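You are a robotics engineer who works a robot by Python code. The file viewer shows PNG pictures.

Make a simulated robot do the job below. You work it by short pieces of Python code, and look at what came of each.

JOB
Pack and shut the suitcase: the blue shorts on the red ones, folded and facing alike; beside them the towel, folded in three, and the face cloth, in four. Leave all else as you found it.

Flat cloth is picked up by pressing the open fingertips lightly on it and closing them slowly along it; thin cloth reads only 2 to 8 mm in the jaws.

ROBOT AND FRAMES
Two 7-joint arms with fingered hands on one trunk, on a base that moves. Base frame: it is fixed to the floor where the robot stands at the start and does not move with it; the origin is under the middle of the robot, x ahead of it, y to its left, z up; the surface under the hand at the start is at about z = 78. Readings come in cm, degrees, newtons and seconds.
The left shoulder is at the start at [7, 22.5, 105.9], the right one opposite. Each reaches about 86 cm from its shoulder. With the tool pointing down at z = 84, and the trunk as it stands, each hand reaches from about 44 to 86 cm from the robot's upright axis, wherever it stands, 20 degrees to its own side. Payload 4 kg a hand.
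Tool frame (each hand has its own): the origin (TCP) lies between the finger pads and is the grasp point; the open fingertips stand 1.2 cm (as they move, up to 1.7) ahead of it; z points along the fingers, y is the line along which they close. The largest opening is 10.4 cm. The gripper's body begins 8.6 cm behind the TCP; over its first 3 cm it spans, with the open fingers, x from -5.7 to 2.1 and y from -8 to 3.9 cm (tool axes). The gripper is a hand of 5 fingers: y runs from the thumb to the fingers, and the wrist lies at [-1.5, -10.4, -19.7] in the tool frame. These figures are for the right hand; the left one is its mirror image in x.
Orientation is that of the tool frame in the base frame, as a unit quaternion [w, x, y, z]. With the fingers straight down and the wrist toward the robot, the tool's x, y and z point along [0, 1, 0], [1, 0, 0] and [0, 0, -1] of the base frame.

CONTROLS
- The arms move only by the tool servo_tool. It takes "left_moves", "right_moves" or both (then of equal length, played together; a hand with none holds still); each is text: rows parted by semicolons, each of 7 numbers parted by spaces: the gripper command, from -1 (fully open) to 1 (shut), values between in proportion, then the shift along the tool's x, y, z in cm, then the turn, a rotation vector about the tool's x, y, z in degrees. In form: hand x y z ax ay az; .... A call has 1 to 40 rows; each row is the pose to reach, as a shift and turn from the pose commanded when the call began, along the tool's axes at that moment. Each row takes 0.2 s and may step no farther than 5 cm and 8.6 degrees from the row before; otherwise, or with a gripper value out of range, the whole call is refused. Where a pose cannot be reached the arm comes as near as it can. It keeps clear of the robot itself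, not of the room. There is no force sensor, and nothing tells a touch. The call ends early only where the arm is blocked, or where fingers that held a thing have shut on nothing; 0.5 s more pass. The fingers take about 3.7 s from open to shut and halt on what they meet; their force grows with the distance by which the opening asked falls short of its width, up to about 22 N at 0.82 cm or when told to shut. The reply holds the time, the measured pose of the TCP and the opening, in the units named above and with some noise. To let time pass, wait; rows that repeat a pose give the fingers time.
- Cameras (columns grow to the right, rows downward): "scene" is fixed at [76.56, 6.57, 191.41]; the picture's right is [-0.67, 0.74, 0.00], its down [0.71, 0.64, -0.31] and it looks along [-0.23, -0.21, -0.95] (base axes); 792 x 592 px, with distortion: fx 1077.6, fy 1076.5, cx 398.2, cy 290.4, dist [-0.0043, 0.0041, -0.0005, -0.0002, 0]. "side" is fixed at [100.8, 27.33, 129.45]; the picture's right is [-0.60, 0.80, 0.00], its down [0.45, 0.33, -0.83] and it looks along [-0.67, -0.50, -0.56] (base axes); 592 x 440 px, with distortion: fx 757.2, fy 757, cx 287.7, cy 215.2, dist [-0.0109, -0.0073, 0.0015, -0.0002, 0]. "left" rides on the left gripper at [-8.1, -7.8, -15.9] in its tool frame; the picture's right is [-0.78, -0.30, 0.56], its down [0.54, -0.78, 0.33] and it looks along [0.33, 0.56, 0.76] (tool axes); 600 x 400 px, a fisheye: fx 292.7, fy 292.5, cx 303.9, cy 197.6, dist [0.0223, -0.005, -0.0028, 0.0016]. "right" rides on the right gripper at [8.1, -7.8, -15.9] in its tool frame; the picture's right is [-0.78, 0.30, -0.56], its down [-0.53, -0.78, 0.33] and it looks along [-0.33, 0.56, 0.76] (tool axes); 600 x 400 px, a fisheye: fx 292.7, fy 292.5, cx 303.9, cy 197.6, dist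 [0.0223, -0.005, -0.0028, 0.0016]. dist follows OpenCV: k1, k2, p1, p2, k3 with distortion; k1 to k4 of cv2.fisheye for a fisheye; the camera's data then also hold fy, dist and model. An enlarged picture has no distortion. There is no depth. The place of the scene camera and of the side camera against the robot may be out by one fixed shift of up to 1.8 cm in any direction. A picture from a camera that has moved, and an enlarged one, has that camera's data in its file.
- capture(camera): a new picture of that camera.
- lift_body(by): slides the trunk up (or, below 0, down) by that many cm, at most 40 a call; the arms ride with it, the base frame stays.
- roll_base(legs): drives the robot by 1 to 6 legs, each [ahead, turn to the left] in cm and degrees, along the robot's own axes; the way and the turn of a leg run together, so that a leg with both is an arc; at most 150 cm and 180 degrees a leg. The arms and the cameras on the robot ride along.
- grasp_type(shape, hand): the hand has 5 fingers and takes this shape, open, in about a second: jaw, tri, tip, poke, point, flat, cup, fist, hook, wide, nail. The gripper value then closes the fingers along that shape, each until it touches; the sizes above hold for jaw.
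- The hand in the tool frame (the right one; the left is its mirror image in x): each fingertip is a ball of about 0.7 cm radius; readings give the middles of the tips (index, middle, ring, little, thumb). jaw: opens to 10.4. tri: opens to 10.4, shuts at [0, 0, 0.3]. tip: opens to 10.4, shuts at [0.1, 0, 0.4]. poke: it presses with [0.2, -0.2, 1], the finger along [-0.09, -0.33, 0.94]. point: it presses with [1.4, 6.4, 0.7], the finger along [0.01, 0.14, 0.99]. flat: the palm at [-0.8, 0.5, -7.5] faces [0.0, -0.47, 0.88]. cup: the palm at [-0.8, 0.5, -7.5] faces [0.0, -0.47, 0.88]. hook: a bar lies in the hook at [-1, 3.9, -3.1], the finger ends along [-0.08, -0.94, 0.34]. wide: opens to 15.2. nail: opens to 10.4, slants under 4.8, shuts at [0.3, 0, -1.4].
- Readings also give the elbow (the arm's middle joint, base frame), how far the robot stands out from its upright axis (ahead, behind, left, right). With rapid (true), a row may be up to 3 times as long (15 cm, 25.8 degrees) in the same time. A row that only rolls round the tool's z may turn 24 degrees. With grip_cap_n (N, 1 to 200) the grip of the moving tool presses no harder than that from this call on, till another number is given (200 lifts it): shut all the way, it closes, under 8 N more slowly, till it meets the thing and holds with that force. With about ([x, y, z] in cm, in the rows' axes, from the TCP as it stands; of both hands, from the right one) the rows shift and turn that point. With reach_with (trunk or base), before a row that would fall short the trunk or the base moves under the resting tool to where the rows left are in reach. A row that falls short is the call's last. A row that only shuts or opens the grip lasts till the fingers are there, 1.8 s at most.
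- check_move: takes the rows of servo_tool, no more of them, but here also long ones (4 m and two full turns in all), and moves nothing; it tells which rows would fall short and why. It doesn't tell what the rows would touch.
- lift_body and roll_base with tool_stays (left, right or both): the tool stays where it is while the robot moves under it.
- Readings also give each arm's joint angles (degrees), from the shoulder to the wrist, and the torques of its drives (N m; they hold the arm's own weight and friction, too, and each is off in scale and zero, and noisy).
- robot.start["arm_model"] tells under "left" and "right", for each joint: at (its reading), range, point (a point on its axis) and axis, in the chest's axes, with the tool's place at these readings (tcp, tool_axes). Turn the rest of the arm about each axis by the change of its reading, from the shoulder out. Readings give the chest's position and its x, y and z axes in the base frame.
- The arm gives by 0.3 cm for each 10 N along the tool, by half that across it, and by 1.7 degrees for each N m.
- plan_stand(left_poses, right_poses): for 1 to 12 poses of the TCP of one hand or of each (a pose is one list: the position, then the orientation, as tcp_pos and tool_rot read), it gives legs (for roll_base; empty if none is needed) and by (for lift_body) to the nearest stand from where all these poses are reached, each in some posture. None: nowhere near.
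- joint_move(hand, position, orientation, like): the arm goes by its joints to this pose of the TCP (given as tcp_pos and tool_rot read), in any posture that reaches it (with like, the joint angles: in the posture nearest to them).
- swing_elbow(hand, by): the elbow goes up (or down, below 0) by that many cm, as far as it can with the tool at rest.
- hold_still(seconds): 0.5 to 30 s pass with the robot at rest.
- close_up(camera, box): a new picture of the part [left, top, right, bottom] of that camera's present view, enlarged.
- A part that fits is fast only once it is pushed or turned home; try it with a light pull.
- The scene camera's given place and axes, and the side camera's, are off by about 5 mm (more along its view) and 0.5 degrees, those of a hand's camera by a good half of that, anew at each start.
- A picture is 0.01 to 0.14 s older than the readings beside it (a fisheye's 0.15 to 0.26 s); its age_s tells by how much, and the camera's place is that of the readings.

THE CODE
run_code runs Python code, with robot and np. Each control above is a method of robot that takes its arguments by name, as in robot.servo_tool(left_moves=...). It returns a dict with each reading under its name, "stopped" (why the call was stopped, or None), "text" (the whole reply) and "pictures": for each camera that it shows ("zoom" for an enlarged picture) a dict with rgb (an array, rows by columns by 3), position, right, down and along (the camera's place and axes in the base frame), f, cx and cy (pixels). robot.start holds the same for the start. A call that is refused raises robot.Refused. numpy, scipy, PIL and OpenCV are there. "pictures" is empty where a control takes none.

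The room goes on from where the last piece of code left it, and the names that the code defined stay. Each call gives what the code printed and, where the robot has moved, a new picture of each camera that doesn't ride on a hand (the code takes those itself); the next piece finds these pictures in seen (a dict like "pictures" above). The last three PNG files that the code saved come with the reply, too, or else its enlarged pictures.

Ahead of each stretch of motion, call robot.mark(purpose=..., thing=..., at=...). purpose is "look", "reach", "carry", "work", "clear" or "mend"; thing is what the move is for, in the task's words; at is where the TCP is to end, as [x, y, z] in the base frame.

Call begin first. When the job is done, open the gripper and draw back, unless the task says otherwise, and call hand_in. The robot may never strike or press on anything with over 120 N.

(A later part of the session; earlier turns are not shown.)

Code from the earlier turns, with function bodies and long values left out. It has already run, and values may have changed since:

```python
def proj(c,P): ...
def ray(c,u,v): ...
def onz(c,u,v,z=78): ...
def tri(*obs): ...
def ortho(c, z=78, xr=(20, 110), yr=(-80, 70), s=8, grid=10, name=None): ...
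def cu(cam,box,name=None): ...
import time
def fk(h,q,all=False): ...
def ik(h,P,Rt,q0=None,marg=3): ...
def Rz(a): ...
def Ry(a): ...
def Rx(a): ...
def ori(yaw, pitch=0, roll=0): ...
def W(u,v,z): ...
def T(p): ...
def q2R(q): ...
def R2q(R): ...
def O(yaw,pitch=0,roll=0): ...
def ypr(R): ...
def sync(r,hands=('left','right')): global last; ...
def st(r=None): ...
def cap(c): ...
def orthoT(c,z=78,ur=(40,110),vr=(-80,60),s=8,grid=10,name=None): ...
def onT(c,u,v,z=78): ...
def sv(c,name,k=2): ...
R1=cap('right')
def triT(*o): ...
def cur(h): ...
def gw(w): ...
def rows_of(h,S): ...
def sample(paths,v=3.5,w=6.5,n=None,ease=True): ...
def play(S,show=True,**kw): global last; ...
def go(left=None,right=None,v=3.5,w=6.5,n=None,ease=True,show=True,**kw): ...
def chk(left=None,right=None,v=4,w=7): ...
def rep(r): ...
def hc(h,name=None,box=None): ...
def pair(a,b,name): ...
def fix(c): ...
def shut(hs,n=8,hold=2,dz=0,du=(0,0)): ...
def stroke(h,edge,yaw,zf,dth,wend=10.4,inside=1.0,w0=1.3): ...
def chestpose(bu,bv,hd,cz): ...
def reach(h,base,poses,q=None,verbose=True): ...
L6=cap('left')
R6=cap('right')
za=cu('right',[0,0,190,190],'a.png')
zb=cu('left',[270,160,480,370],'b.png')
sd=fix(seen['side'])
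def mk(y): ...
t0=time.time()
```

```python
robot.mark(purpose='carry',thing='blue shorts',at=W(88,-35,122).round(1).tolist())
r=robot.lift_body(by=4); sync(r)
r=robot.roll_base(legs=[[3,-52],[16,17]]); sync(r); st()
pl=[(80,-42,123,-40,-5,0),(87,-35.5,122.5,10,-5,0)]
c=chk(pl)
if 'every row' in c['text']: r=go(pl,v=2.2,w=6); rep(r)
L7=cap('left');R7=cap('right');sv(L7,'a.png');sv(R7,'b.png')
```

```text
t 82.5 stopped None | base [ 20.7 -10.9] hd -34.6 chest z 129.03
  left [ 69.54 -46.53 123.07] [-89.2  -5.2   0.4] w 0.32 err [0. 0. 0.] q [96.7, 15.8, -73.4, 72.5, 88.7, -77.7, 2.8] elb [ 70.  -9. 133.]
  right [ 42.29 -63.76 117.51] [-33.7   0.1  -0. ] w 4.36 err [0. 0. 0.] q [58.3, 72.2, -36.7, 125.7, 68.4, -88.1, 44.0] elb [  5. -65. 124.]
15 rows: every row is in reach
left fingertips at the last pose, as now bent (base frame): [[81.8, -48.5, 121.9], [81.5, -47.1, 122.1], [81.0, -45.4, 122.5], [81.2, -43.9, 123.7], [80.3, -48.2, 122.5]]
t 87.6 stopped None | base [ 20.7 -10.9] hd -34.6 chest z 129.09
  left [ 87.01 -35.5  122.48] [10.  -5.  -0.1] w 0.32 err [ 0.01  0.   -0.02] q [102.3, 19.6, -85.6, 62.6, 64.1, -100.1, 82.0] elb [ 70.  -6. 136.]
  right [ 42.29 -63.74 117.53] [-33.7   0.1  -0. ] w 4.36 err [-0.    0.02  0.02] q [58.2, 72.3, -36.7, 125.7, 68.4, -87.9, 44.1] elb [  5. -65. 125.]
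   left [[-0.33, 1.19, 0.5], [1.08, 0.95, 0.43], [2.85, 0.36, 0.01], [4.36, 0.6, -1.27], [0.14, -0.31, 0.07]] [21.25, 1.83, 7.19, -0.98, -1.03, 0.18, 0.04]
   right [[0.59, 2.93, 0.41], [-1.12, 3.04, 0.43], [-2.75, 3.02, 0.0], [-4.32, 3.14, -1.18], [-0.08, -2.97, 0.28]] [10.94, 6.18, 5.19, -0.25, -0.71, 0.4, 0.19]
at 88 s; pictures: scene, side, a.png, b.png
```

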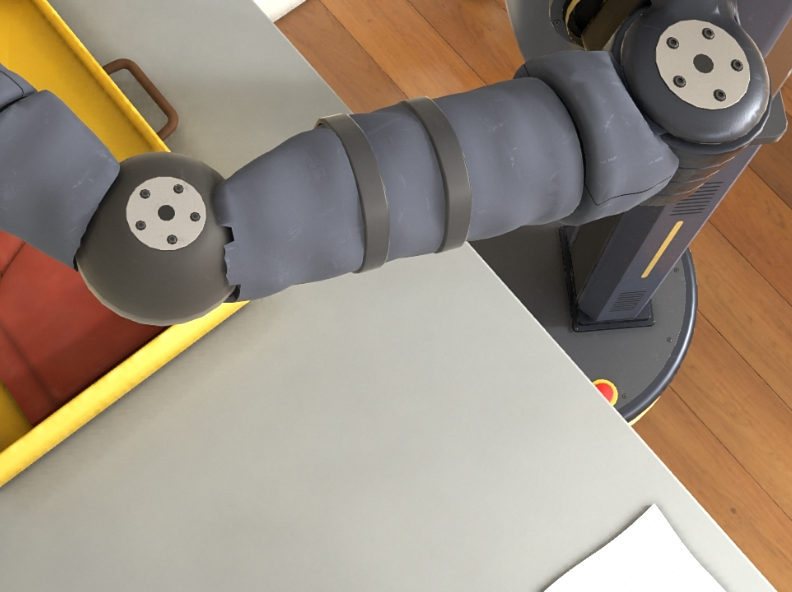

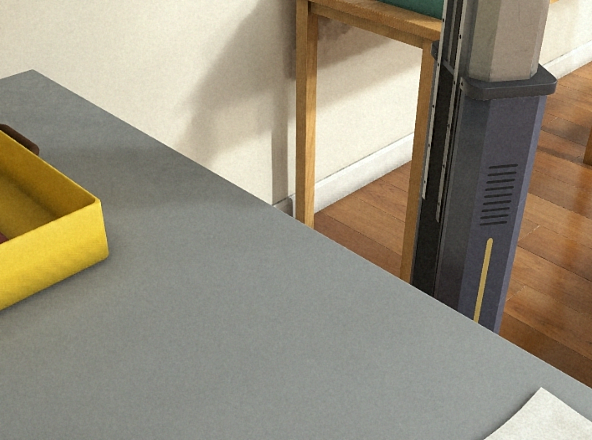

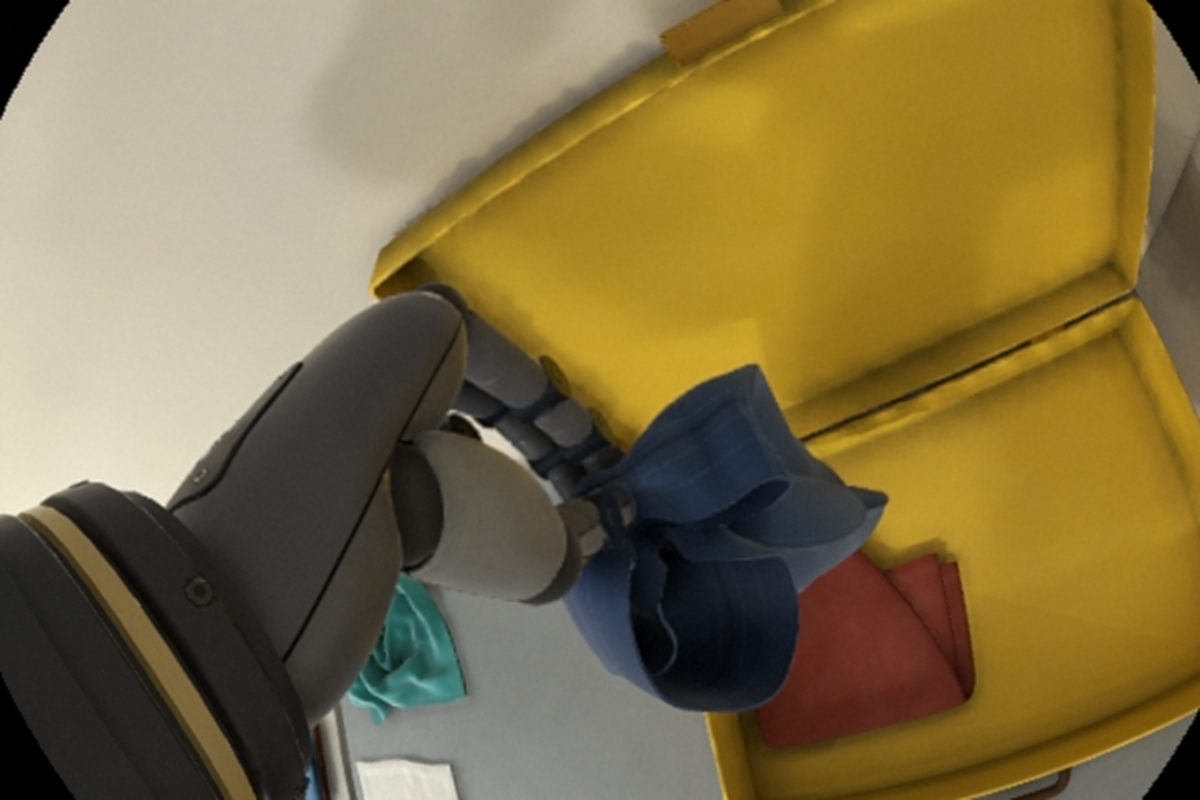

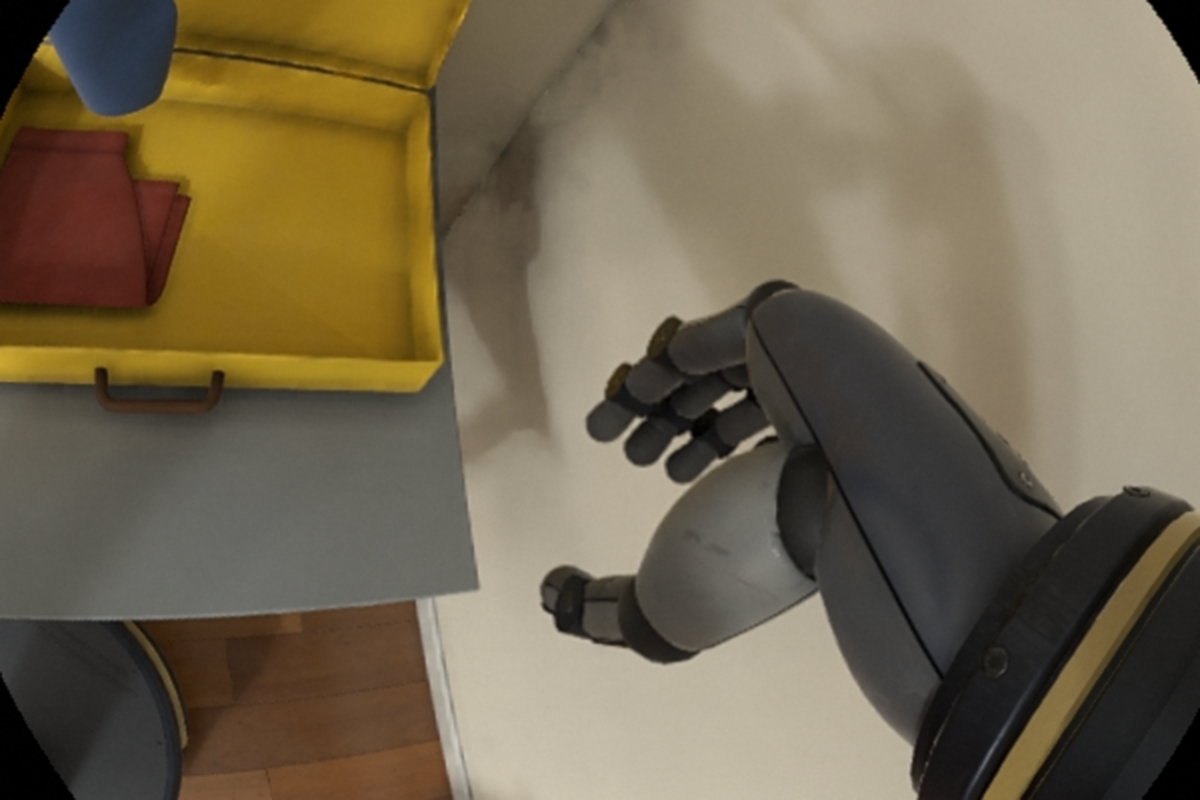

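```python
zR7=cu('right',[0,0,230,230],'a.png')
print('waist right',triT((R7,127/2,133/2),(R6,571/2,316/2),(L6,672/2,222/2)))
print('waist left',triT((R7,23/2,128/2),(R6,473/2,244/2),(R1,519/2,255/2)))
print('leg1',triT((R7,179/2,183/2),(L7,937/2,555/2),(L6,725/2,167/2)))
print('leg2',triT((R7,190/2,198/2),(L7,958/2,563/2),(L6,738/2,156/2),(R1,672/2,445/2)))
print('fold right',triT((R7,150/2,305/2),(L7,967/2,700/2),(L6,840/2,155/2),(R6,557/2,507/2)))
print('case near right top',triT((R7,441/2,362/2),(R6,773/2,672/2),(R1,843/2,708/2)))
print('case far right top',triT((R7,431/2,92/2),(L7,1136/2,294/2)))
print('floor far right',triT((R7,405/2,135/2),(L7,1118/2,333/2)))
```

```text
waist right (array([ 89.02, -36.52,  79.89]), array([0.08, 0.43, 0.5 ]))
waist left (array([ 89.64, -22.69,  79.09]), array([0.19, 0.21, 0.13]))
leg1 (array([ 82.76, -44.22,  79.67]), array([0.21, 0.11, 0.24]))
leg2 (array([ 81.2 , -45.89,  79.1 ]), array([0.27, 0.15, 0.41, 0.36]))
fold right (array([ 68.11, -43.43,  79.6 ]), array([0.11, 0.18, 0.33, 0.31]))
case near right top (array([ 60.21, -70.81,  86.21]), array([0.18, 0.25, 0.13]))
case far right top (array([ 96.33, -71.59,  85.82]), array([0.06, 0.06]))
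floor far right (array([ 95.47, -70.86,  78.47]), array([0.09, 0.09]))
at 89 s; pictures: a.png
```

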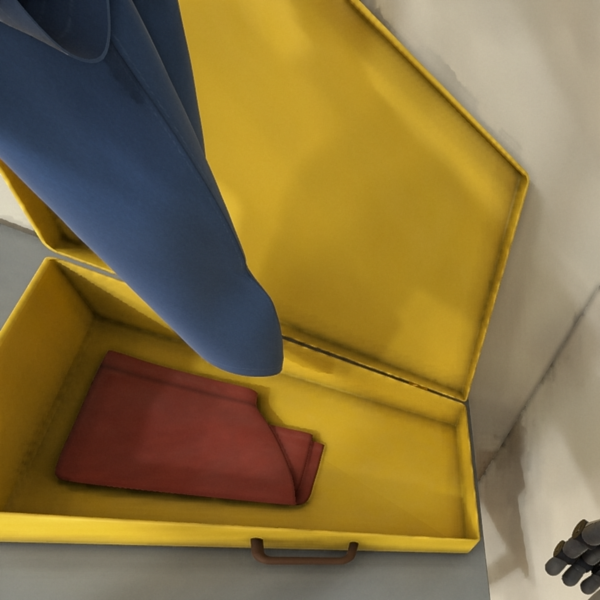

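```python
robot.mark(purpose='carry',thing='blue shorts',at=W(64,-32.5,97).round(1).tolist())
pl=[(86.5,-35,116,32,-5,0),(81,-34.6,111.5,32,-7,0),(68.5,-33.3,104,22,-10,0),(64,-32.5,97.5,15,-10,0)]
c=chk(pl)
if 'every row' in c['text']: r=go(pl,v=1.8,w=5); rep(r)
L7=cap('left');sv(L7,'a.png');zR7=cu('right',[0,0,200,200],'b.png')
```

```text
14 rows: every row is in reach
left fingertips at the last pose, as now bent (base frame): [[59.5, -41.9, 96.8], [59.0, -40.6, 97.0], [58.4, -38.9, 97.5], [58.7, -37.4, 98.6], [58.0, -41.7, 97.5]]
t 94.5 stopped None | base [ 20.7 -10.9] hd -34.6 chest z 128.91
  left [ 63.97 -32.48  97.49] [15.  -9.9  0.1] w 0.32 err [-0.03  0.02 -0.01] q [84.8, 20.8, -102.4, 106.2, 62.6, -97.6, 137.2] elb [ 71.  -6. 126.]
  right [ 42.27 -63.75 117.52] [-33.7   0.1  -0. ] w 4.36 err [-0.02  0.01  0.01] q [58.5, 72.1, -36.7, 125.6, 68.6, -88.3, 44.0] elb [  5. -65. 124.]
   left [[-0.33, 1.19, 0.5], [1.08, 0.95, 0.43], [2.85, 0.36, 0.01], [4.36, 0.6, -1.27], [0.14, -0.31, 0.07]] [16.46, 2.86, 7.72, 0.56, -0.6, -0.57, 0.08]
   right [[0.59, 2.93, 0.41], [-1.12, 3.04, 0.43], [-2.75, 3.02, 0.0], [-4.32, 3.14, -1.18], [-0.08, -2.97, 0.28]] [11.37, 5.55, 5.06, -0.25, -0.7, 0.45, 0.2]
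at 95 s; pictures: scene, side, a.png, b.png
```

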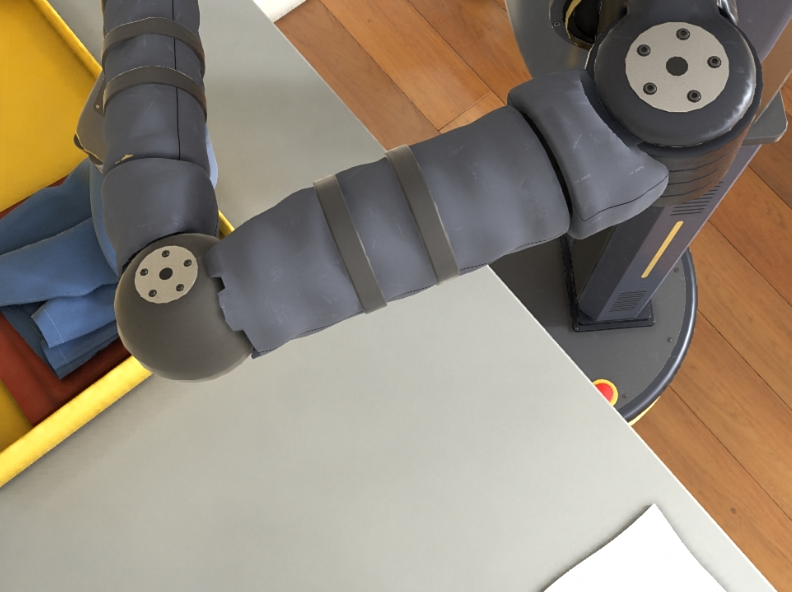

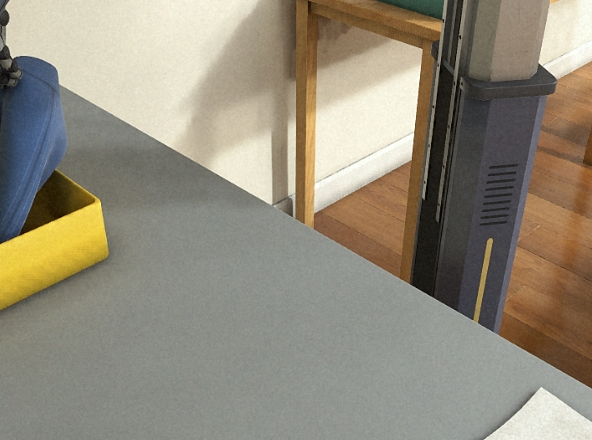

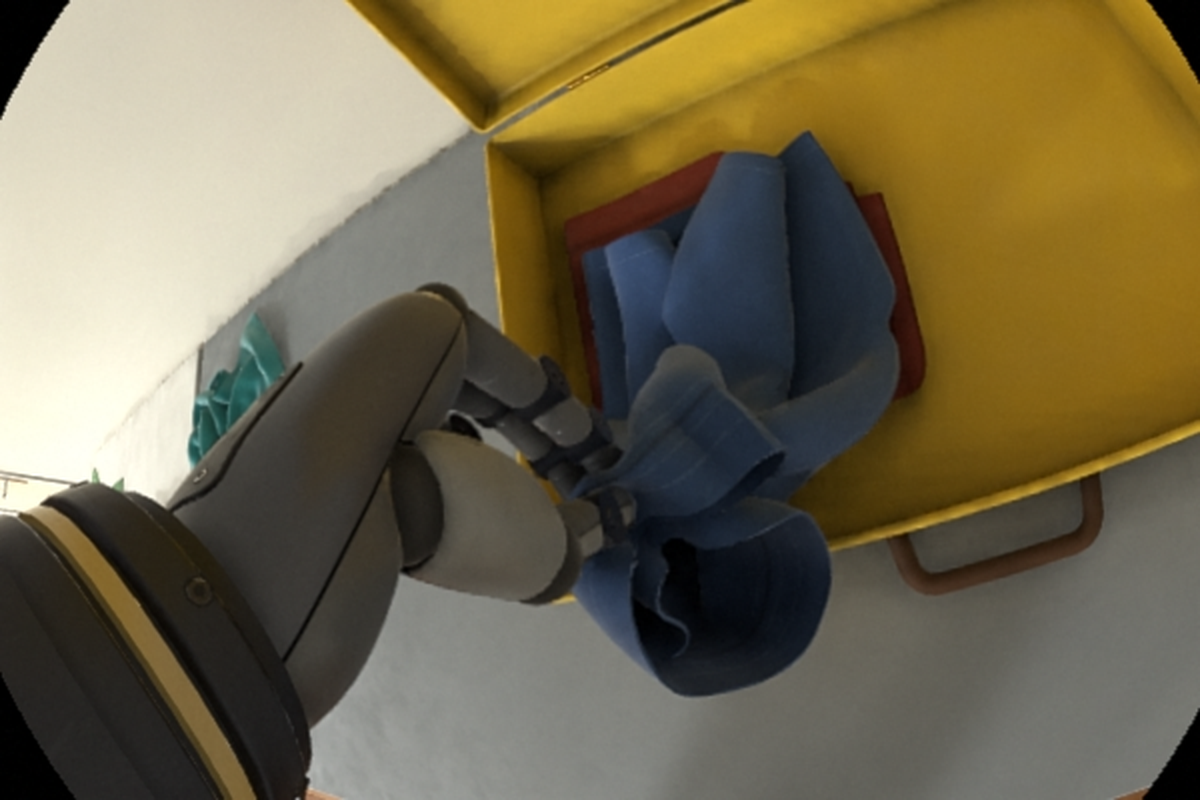

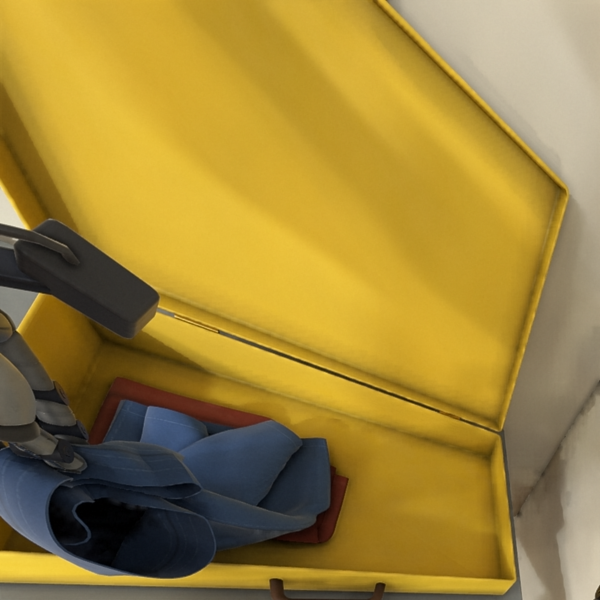

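```python
robot.mark(purpose='mend',thing='blue shorts',at=W(58,-11,116).round(1).tolist())
pl=[(72,-34,109,8,-10,0),(73,-38,118,-15,-8,0),(70,-43,123,-55,-6,0)]
c=chk(pl)
r=go(pl,v=2.6,w=6)
r=robot.roll_base(legs=[[-16,-17],[-3,52]]); sync(r); st()
print(chk([(58,-11,120,-55,-8,0),(57.5,-12,115,-55,-8,0),(58,-4,108,-62,-8,0)])['text'][:10])
L7=cap('left');sv(L7,'a.png')
```

```text
13 rows: every row is in reach
left fingertips at the last pose, as now bent (base frame): [[62.9, -54.2, 122.4], [64.1, -53.3, 122.5], [65.4, -52.2, 123.0], [66.9, -51.8, 124.2], [62.6, -52.7, 123.0]]
t 99.3 stopped None | base [ 20.7 -10.9] hd -34.6 chest z 128.94
  left [ 70.05 -42.94 123.02] [-55.   -6.   -0.1] w 0.2 err [0.05 0.06 0.02] q [104.3, 21.4, -84.0, 85.9, 80.6, -80.1, 45.7] elb [ 70.  -5. 137.]
  right [ 42.31 -63.72 117.53] [-33.7   0.1  -0. ] w 4.36 err [0.02 0.03 0.02] q [58.5, 72.2, -36.7, 125.6, 68.5, -88.2, 44.0] elb [  5. -65. 124.]
t 103.7 stopped None | base [6.6 1.1] hd 1.1 chest z 128.94
  left [ 65.     3.62 123.03] [-19.3  -6.   -0.2] w 0.18 err [0. 0. 0.] q [104.2, 21.3, -83.9, 86.0, 80.5, -80.2, 45.9] elb [ 43.  35. 137.]
  right [ 54.49 -29.37 117.51] [ 1.8  0.1 -0.1] w 4.36 err [0. 0. 0.] q [58.3, 72.3, -36.6, 125.7, 68.6, -88.1, 44.0] elb [ 25. -52. 124.]
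14 rows: every row is in reach
left fingertips at the last pose, as now bent (base frame): [[56.6, -13.9, 107.3], [58.0, -12.9, 107.6], [59.4, -12.1, 108.0], [61.0, -11.9, 109.1], [56.4, -12.6, 107.9]]
every row
at 105 s; pictures: scene, side, a.png
```

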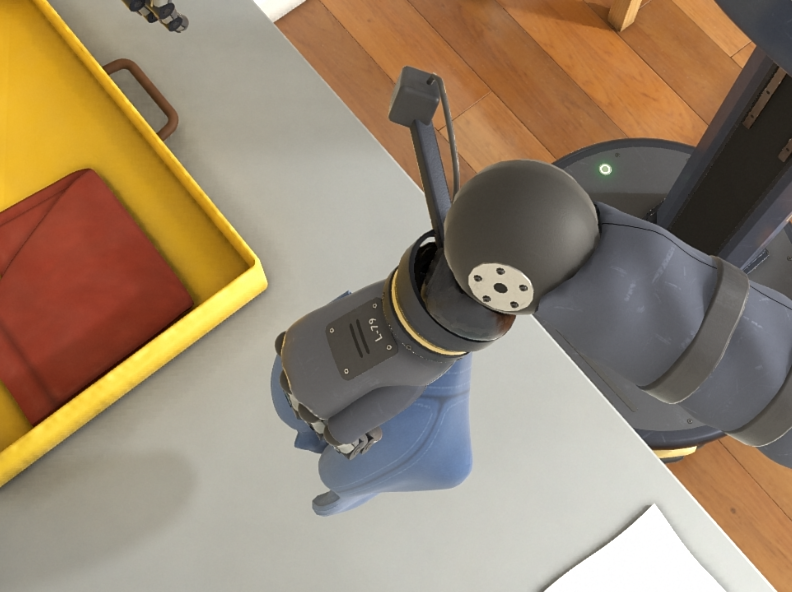

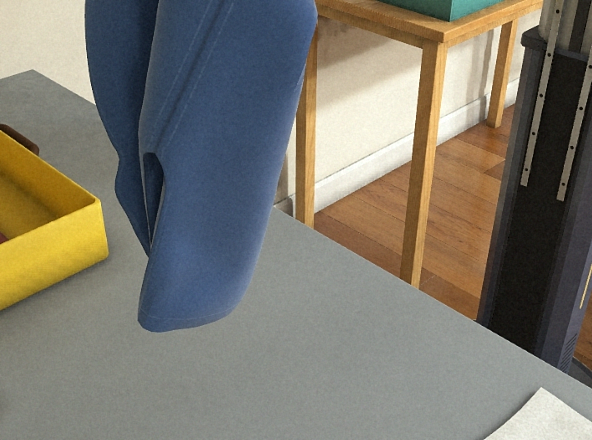

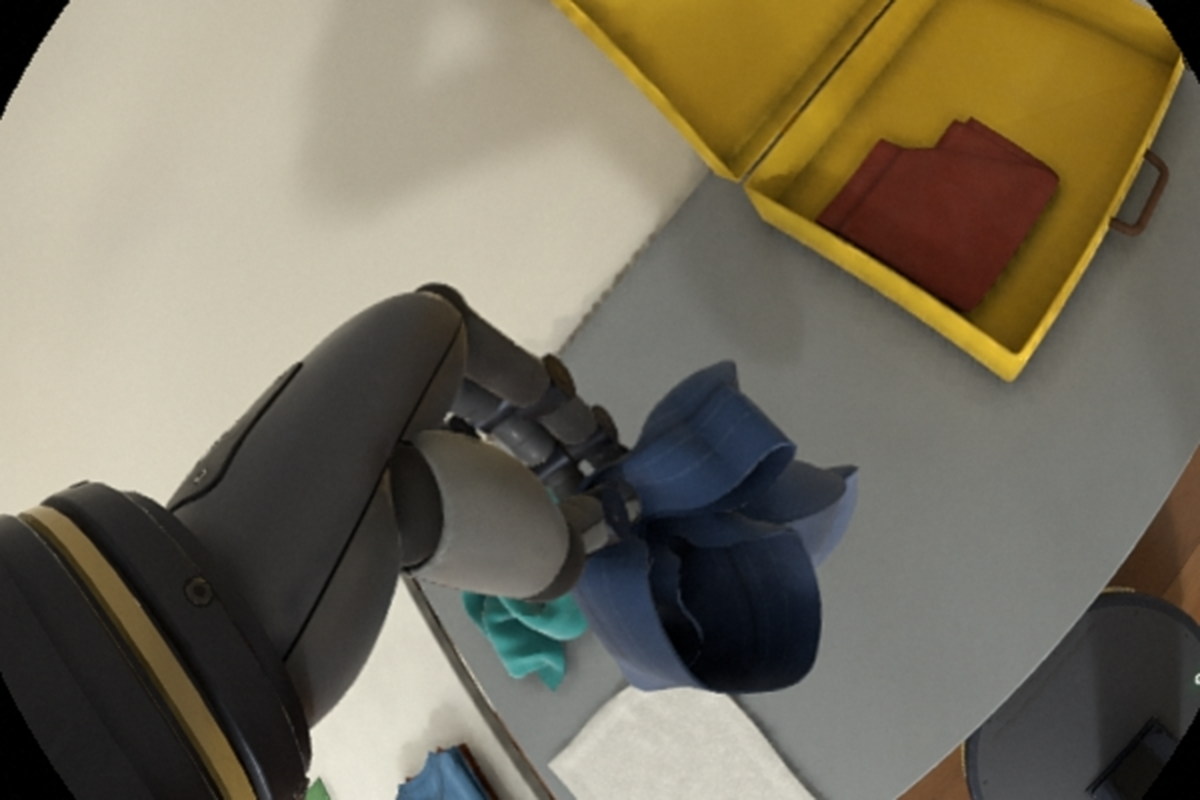

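```python
robot.mark(purpose='mend',thing='blue shorts',at=W(60,17,80.5).round(1).tolist())
r=go([(59,-11.5,122,-62,-8,0)],v=2.2,w=5,show=False)
r=robot.lift_body(by=-9); sync(r); st()
pl=[(59,-4,107,-66,-8,0),(59.5,7,96,-78,-6,0),(60,15,86,-90,-3,0),(60,17,80.8,-92,0,0)]
c=chk(pl)
r=go(pl,v=2.0,w=5); rep(r)
L7=cap('left');sv(L7,'a.png');R7=cap('right');sv(R7,'b.png')
```

```text
t 109.7 stopped None | base [6.6 1.1] hd 1.1 chest z 119.87
  left [ 58.96 -11.51 113.05] [-62.2  -8.1  -0. ] w 0.16 err [0. 0. 0.] q [100.3, 2.3, -78.4, 73.4, 91.8, -75.8, 9.8] elb [ 46.  24. 126.]
  right [ 54.48 -29.39 108.59] [ 1.8  0.1 -0.1] w 4.36 err [0. 0. 0.] q [58.8, 72.2, -36.8, 125.7, 68.7, -88.3, 44.1] elb [ 25. -52. 115.]
11 rows: every row is in reach
left fingertips at the last pose, as now bent (base frame): [[61.2, 6.6, 80.2], [62.9, 6.8, 80.4], [64.6, 6.9, 80.7], [66.0, 6.4, 81.9], [61.6, 8.0, 80.6]]
t 116.0 stopped None | base [6.6 1.1] hd 1.1 chest z 119.92
  left [60.01 16.96 80.81] [-91.9  -0.1   0.2] w 0.0 err [ 0.01 -0.04  0.01] q [61.2, 39.6, -78.2, 77.3, 104.5, -60.3, -68.2] elb [ 36.  44. 107.]
  right [ 54.44 -29.38 108.53] [ 1.8  0.1 -0.1] w 4.36 err [-0.04  0.   -0.06] q [58.6, 72.3, -36.8, 125.7, 68.6, -88.1, 44.1] elb [ 25. -52. 116.]
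   left [[-0.83, 1.34, 0.51], [1.18, 0.38, 0.31], [2.77, 0.23, -0.01], [4.19, 0.36, -1.25], [-0.53, -0.2, 0.05]] [15.04, 5.63, 7.26, 1.95, 0.15, 0.09, 0.01]
   right [[0.59, 2.93, 0.41], [-1.12, 3.04, 0.43], [-2.75, 3.02, 0.0], [-4.32, 3.14, -1.18], [-0.08, -2.97, 0.28]] [10.39, 6.37, 4.95, -0.21, -0.65, 0.47, 0.16]
at 116 s; pictures: scene, side, a.png, b.png
```

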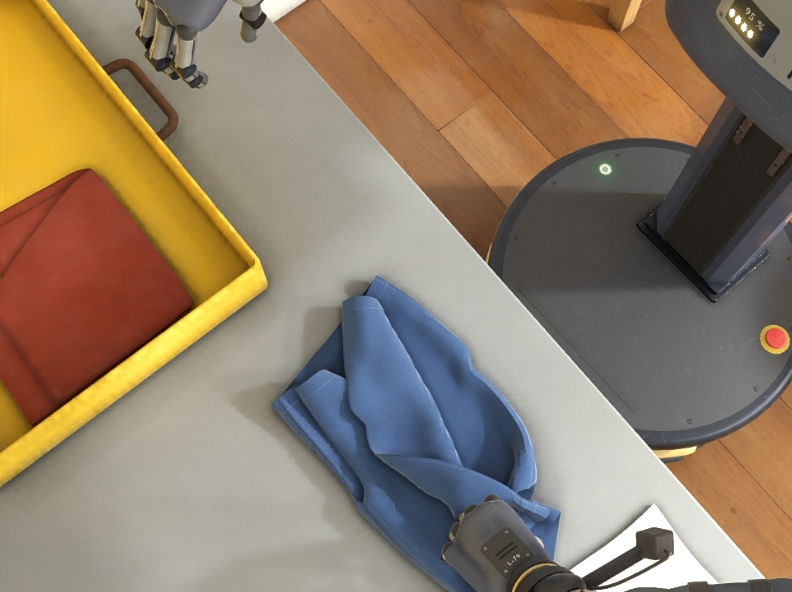

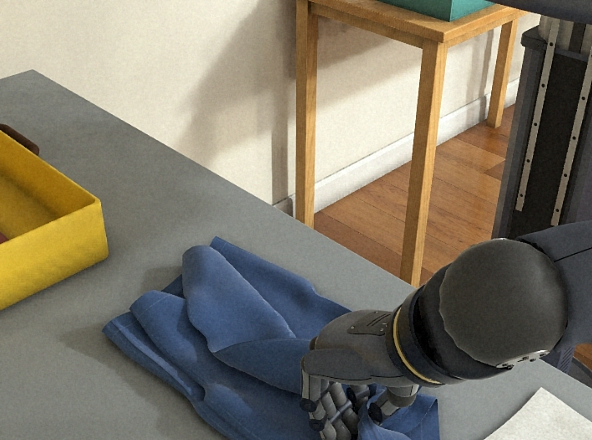

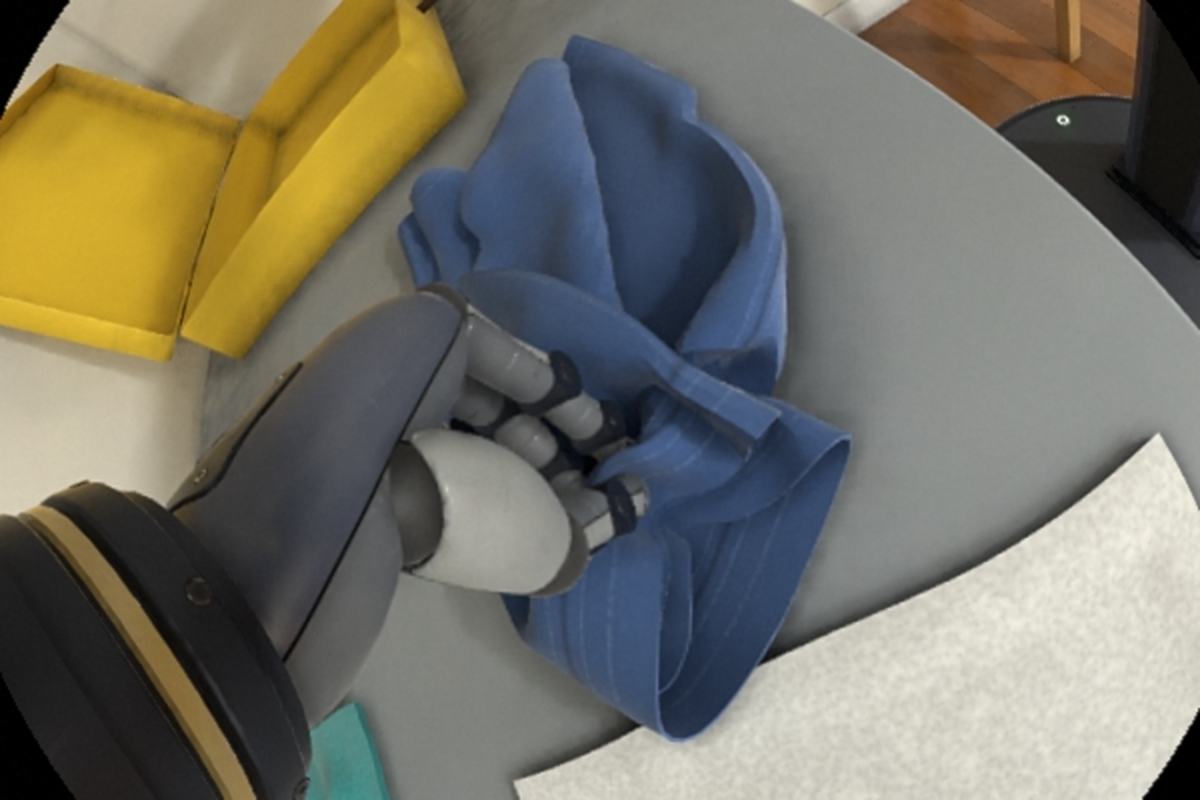

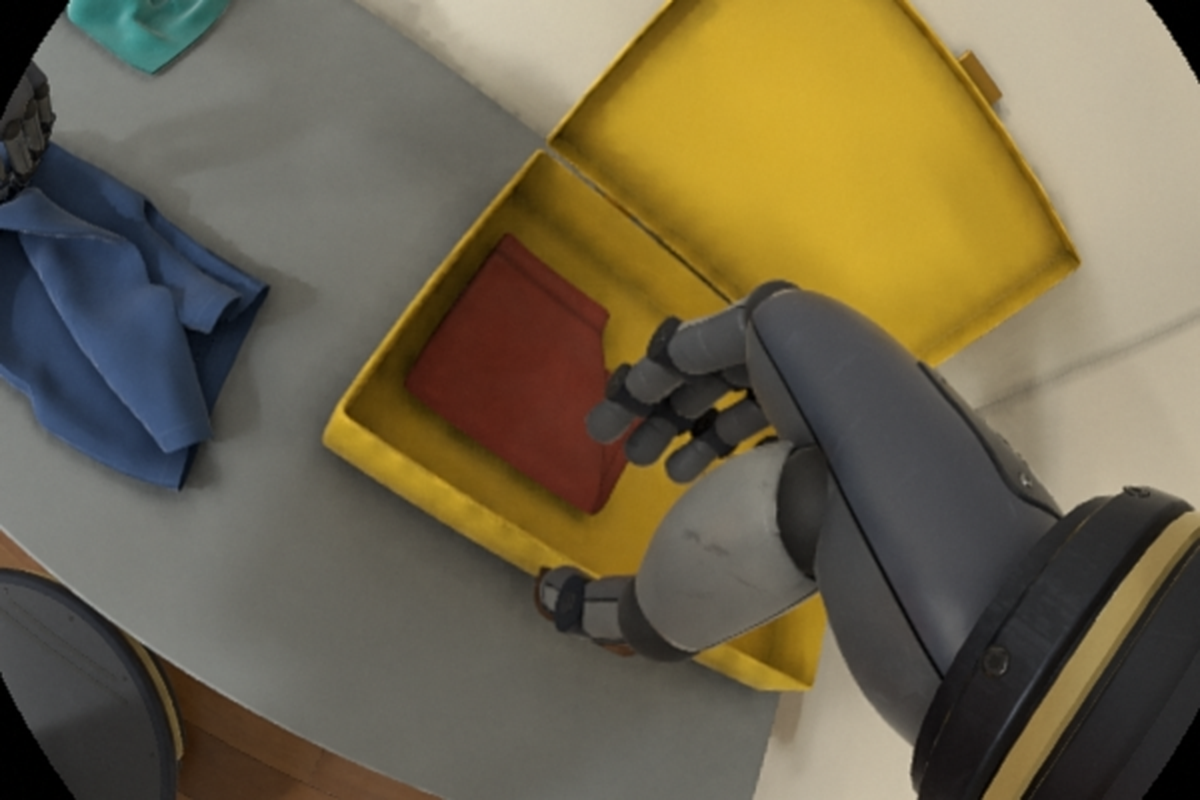

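```python
robot.mark(purpose='clear',thing='blue shorts',at=W(56,17,93).round(1).tolist())
pl=[(60,17,81,-92,0,0,gw(2.0)),(59.5,17,85,-85,0,0,gw(3.5)),(56,17,93,-30,0,0,gw(4.5))]
r=go(pl,v=2.5,w=7)
L8=cu('left',[280,60,600,380],'b.png')
z8=fix(cu('scene',[240,250,600,592]))
orthoT(z8,z=79.5,ur=(42,77),vr=(-17,28),s=22,grid=5,name='a.png')
s8=fix(cu('side',[80,210,480,440],'c.png'))
```

```text
t 120.3 stopped None | base [6.6 1.1] hd 1.1 chest z 119.96
  left [56.04 17.04 92.93] [-30.1   0.2   0.2] w 4.44 err [ 0.04  0.04 -0.07] q [69.2, 55.5, -79.6, 120.5, 54.0, -59.5, 39.0] elb [ 32.  50. 113.]
  right [ 54.48 -29.39 108.51] [ 1.8  0.1 -0.1] w 4.36 err [ 0.    0.   -0.08] q [58.5, 72.3, -36.8, 125.7, 68.6, -88.0, 44.1] elb [ 25. -52. 116.]
at 120 s; pictures: scene, side, b.png, a.png, c.png
```

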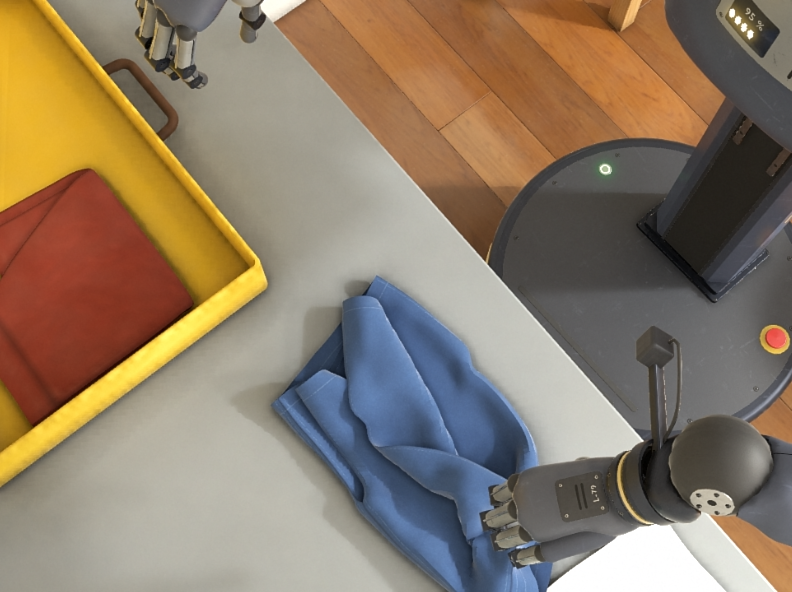

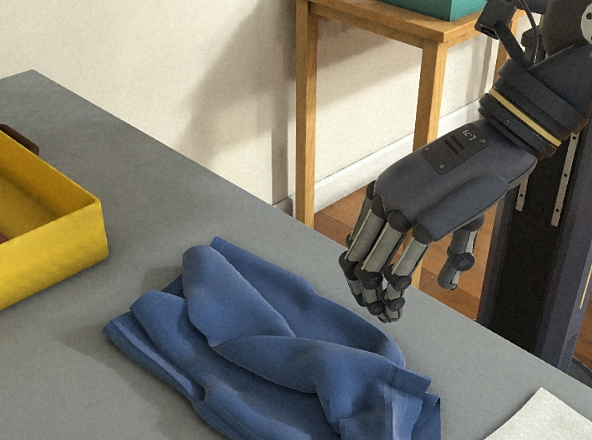

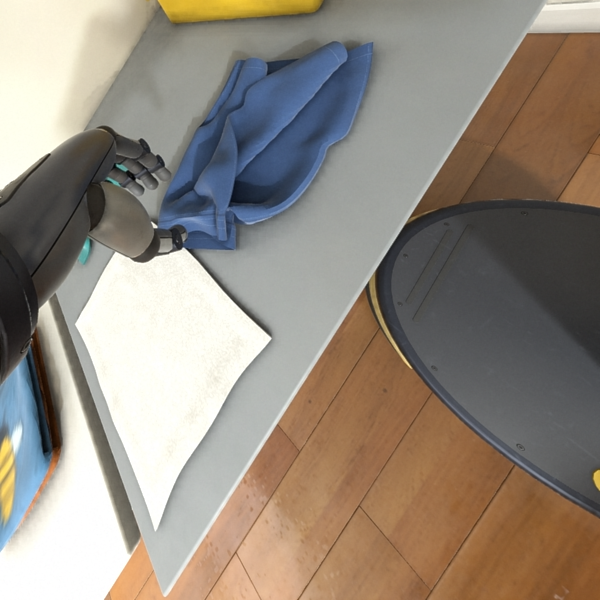

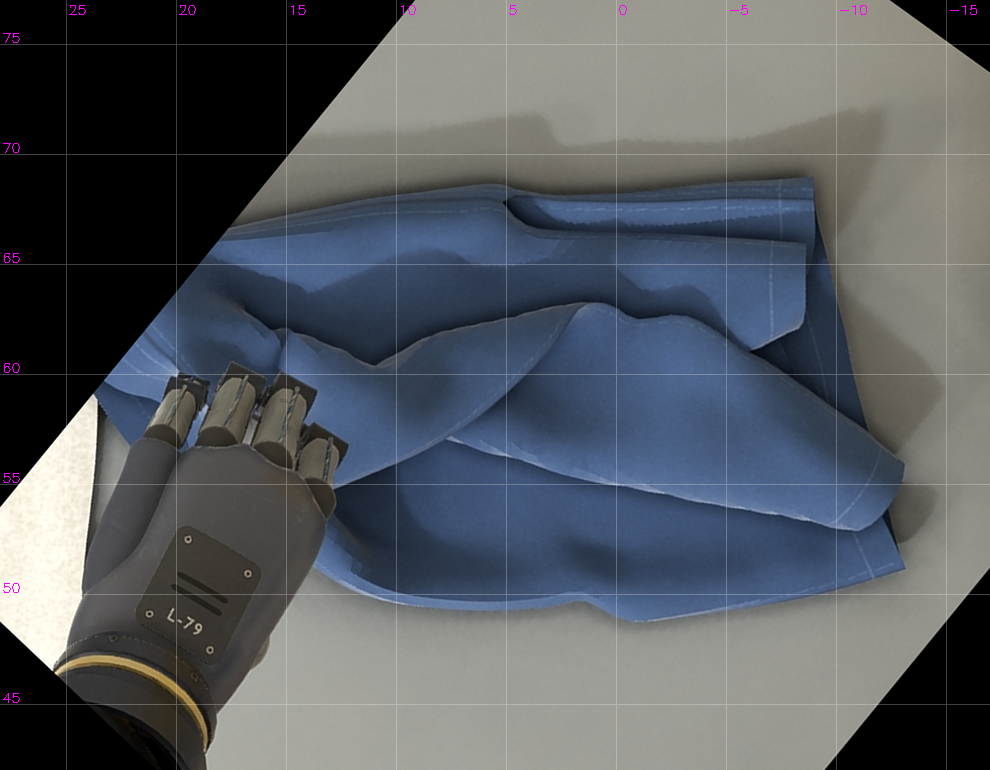

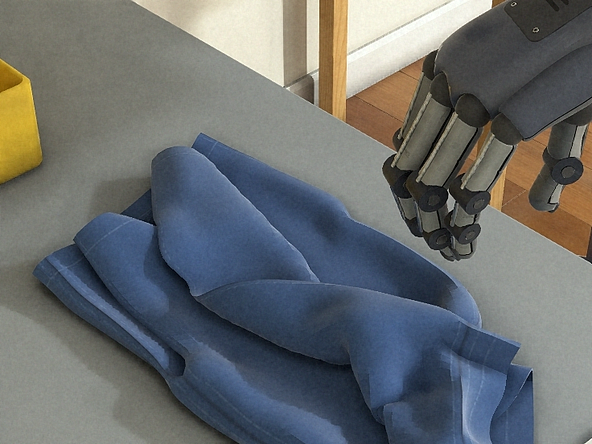

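```python
L8=cu('left',[320,150,440,270],'a.png')
s8=fix(cu('side',[330,330,460,440],'b.png'))
R8=cu('right',[0,90,150,260],'c.png')
```

```text
at 120 s; pictures: a.png, b.png, c.png
```

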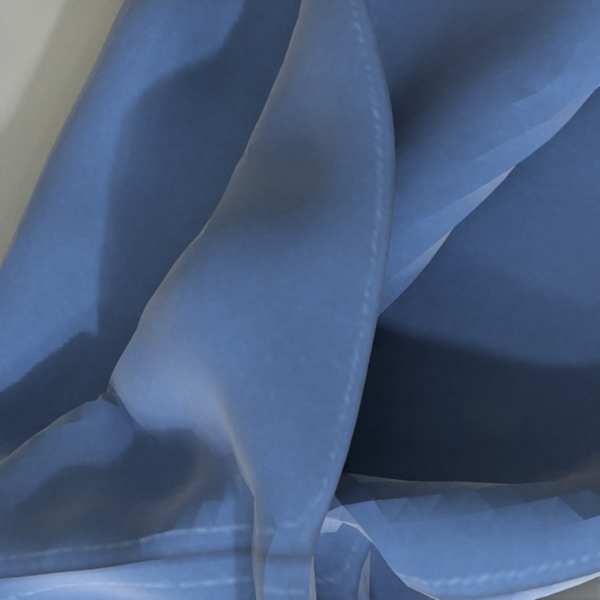

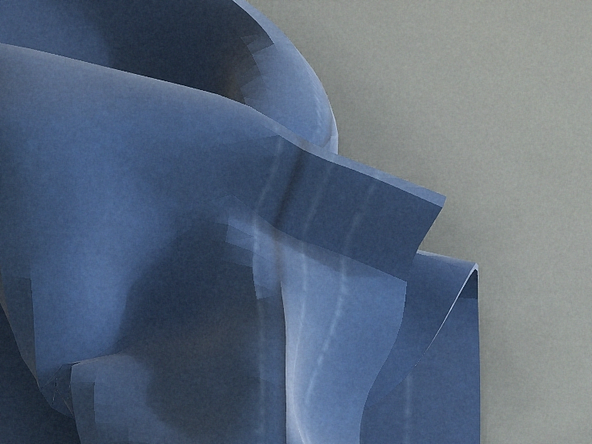

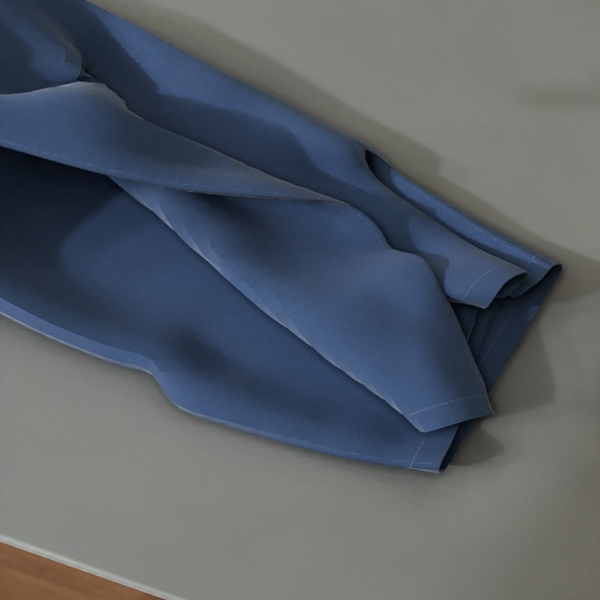

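```python
L8b=cu('left',[350,230,440,310],'a.png')
sd=fix(seen['side']); sc=fix(seen['scene'])
print('F hem corner',triT((R8,494,414),(sc,343,301)),triT((R8,422,433),(sc,376,298)))
print('F notch',triT((R8,388,246),(sc,365,425)),triT((R8,345,203),(sc,378,448)),triT((sd,211,347),(sc,378,448)))
print('F inner hem',triT((R8,527,272),(sc,296,393)),triT((R8,486,308),(sc,326,370)))
print('N corners',triT((R8,561,266),(sc,272,406)),triT((R8,440,471),(sc,378,277)))
```

```text
F hem corner (array([ 55.7 , -12.89,  79.67]), array([0.25, 0.25])) (array([ 52.63, -10.69,  80.15]), array([0.42, 0.42]))
F notch (array([62.35, -0.59, 80.18]), array([0.36, 0.36])) (array([62.94,  2.35, 81.52]), array([0.36, 0.36])) (array([63.62,  1.8 , 81.31]), array([0.5, 0.5]))
F inner hem (array([65.99, -7.78, 80.62]), array([0.25, 0.25])) (array([61.92, -7.74, 80.46]), array([0.33, 0.33]))
N corners (array([68.74, -8.65, 79.09]), array([0.22, 0.22])) (array([ 50.97, -12.78,  79.29]), array([0.2, 0.2]))
at 120 s; pictures: a.png
```

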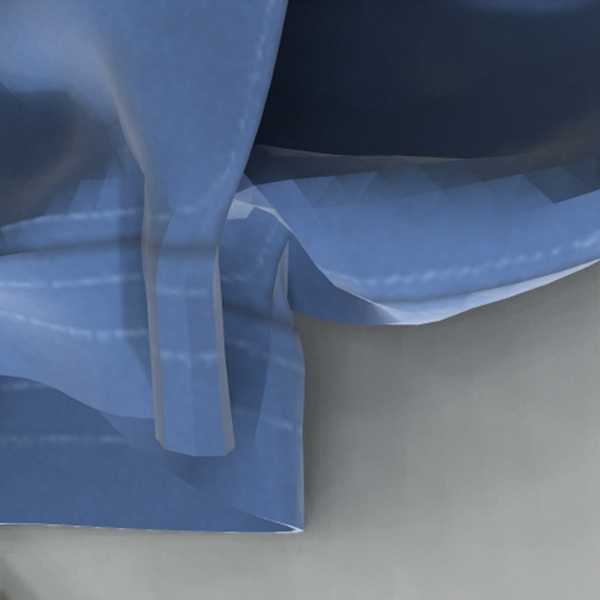

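```python
print('ridge end',triT((L8b,200,453),(s8,443,200)),'seam',triT((L8b,188,246),(s8,303,148)))
print('ridge base',triT((L8b,155,418),(s8,405,281)))
print('N waist corner',triT((L8b,303,530),(s8,478,264)))
print('heap',triT((L8,108,397),(s8,72,365)))
```

```text
ridge end (array([53.54, 18.43, 81.98]), array([0.14, 0.14])) seam (array([55.11, 15.81, 82.74]), array([0.1, 0.1]))
ridge base (array([54.87, 18.63, 80.69]), array([0.16, 0.16]))
N waist corner (array([52.32, 18.82, 79.42]), array([0.16, 0.16]))
heap (array([61.67, 15.25, 80.79]), array([0.11, 0.11]))
at 120 s; pictures: none, as the robot has not moved
```

```python
robot.mark(purpose='mend',thing='blue shorts',at=W(54.8,16.3,81.9).round(1).tolist())
gl=gw(3.4);gr=gw(2.9)
pl=[(55,16.5,89,0,8,-6,gl),(54.7,16.3,85,10,10,-8,gl),(54.7,16.3,81.9,10,10,-8,gl)]
pr=[(55,-14,94,-8,0,0,gr),(56.1,-7.6,84,-12,0,2,gr),(56.1,-7.6,79.6,-12,0,2,gr)]
c=chk(pl,pr)
if 'every row' in c['text']:
    r=go(pl,pr,v=3.0); rep(r)
    pair(hc('left'),hc('right'),'a.png')
```

```text
10 rows: every row is in reach
left fingertips at the last pose, as now bent (base frame): [[59.5, 7.3, 82.0], [59.5, 8.9, 81.8], [59.5, 10.7, 82.0], [59.4, 12.3, 83.0], [53.6, 7.7, 81.0]]
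right fingertips at the last pose, as now bent (base frame): [[57.2, -16.5, 79.2], [56.7, -18.1, 79.1], [56.2, -19.6, 79.4], [55.8, -21.2, 80.6], [51.5, -15.0, 79.2]]
t 124.0 stopped None | base [6.6 1.1] hd 1.1 chest z 119.95
  left [54.65 16.35 81.85] [10.  10.2 -8.1] w 3.48 err [-0.05  0.05 -0.05] q [45.1, 47.2, -81.4, 121.3, 3.7, -74.4, 94.1] elb [ 30.  47. 103.]
  right [56.13 -7.58 79.69] [-11.7   0.3   1.9] w 3.06 err [0.03 0.02 0.09] q [41.1, 31.5, -71.1, 110.0, 12.0, -87.2, 82.9] elb [ 34. -36.  98.]
   left [[-0.61, 2.36, 0.36], [1.07, 2.4, 0.42], [2.83, 2.56, 0.02], [4.27, 2.75, -1.18], [-0.03, -2.48, 0.22]] [11.1, 6.61, 6.77, 3.84, -1.08, 0.07, 0.05]
   right [[0.55, 2.14, 0.36], [-1.1, 2.13, 0.36], [-2.79, 2.2, -0.05], [-4.28, 2.36, -1.16], [0.01, -2.27, 0.38]] [11.31, 1.28, 3.17, 3.64, -0.35, 0.08, 0.21]
at 124 s; pictures: scene, side, a.png
```

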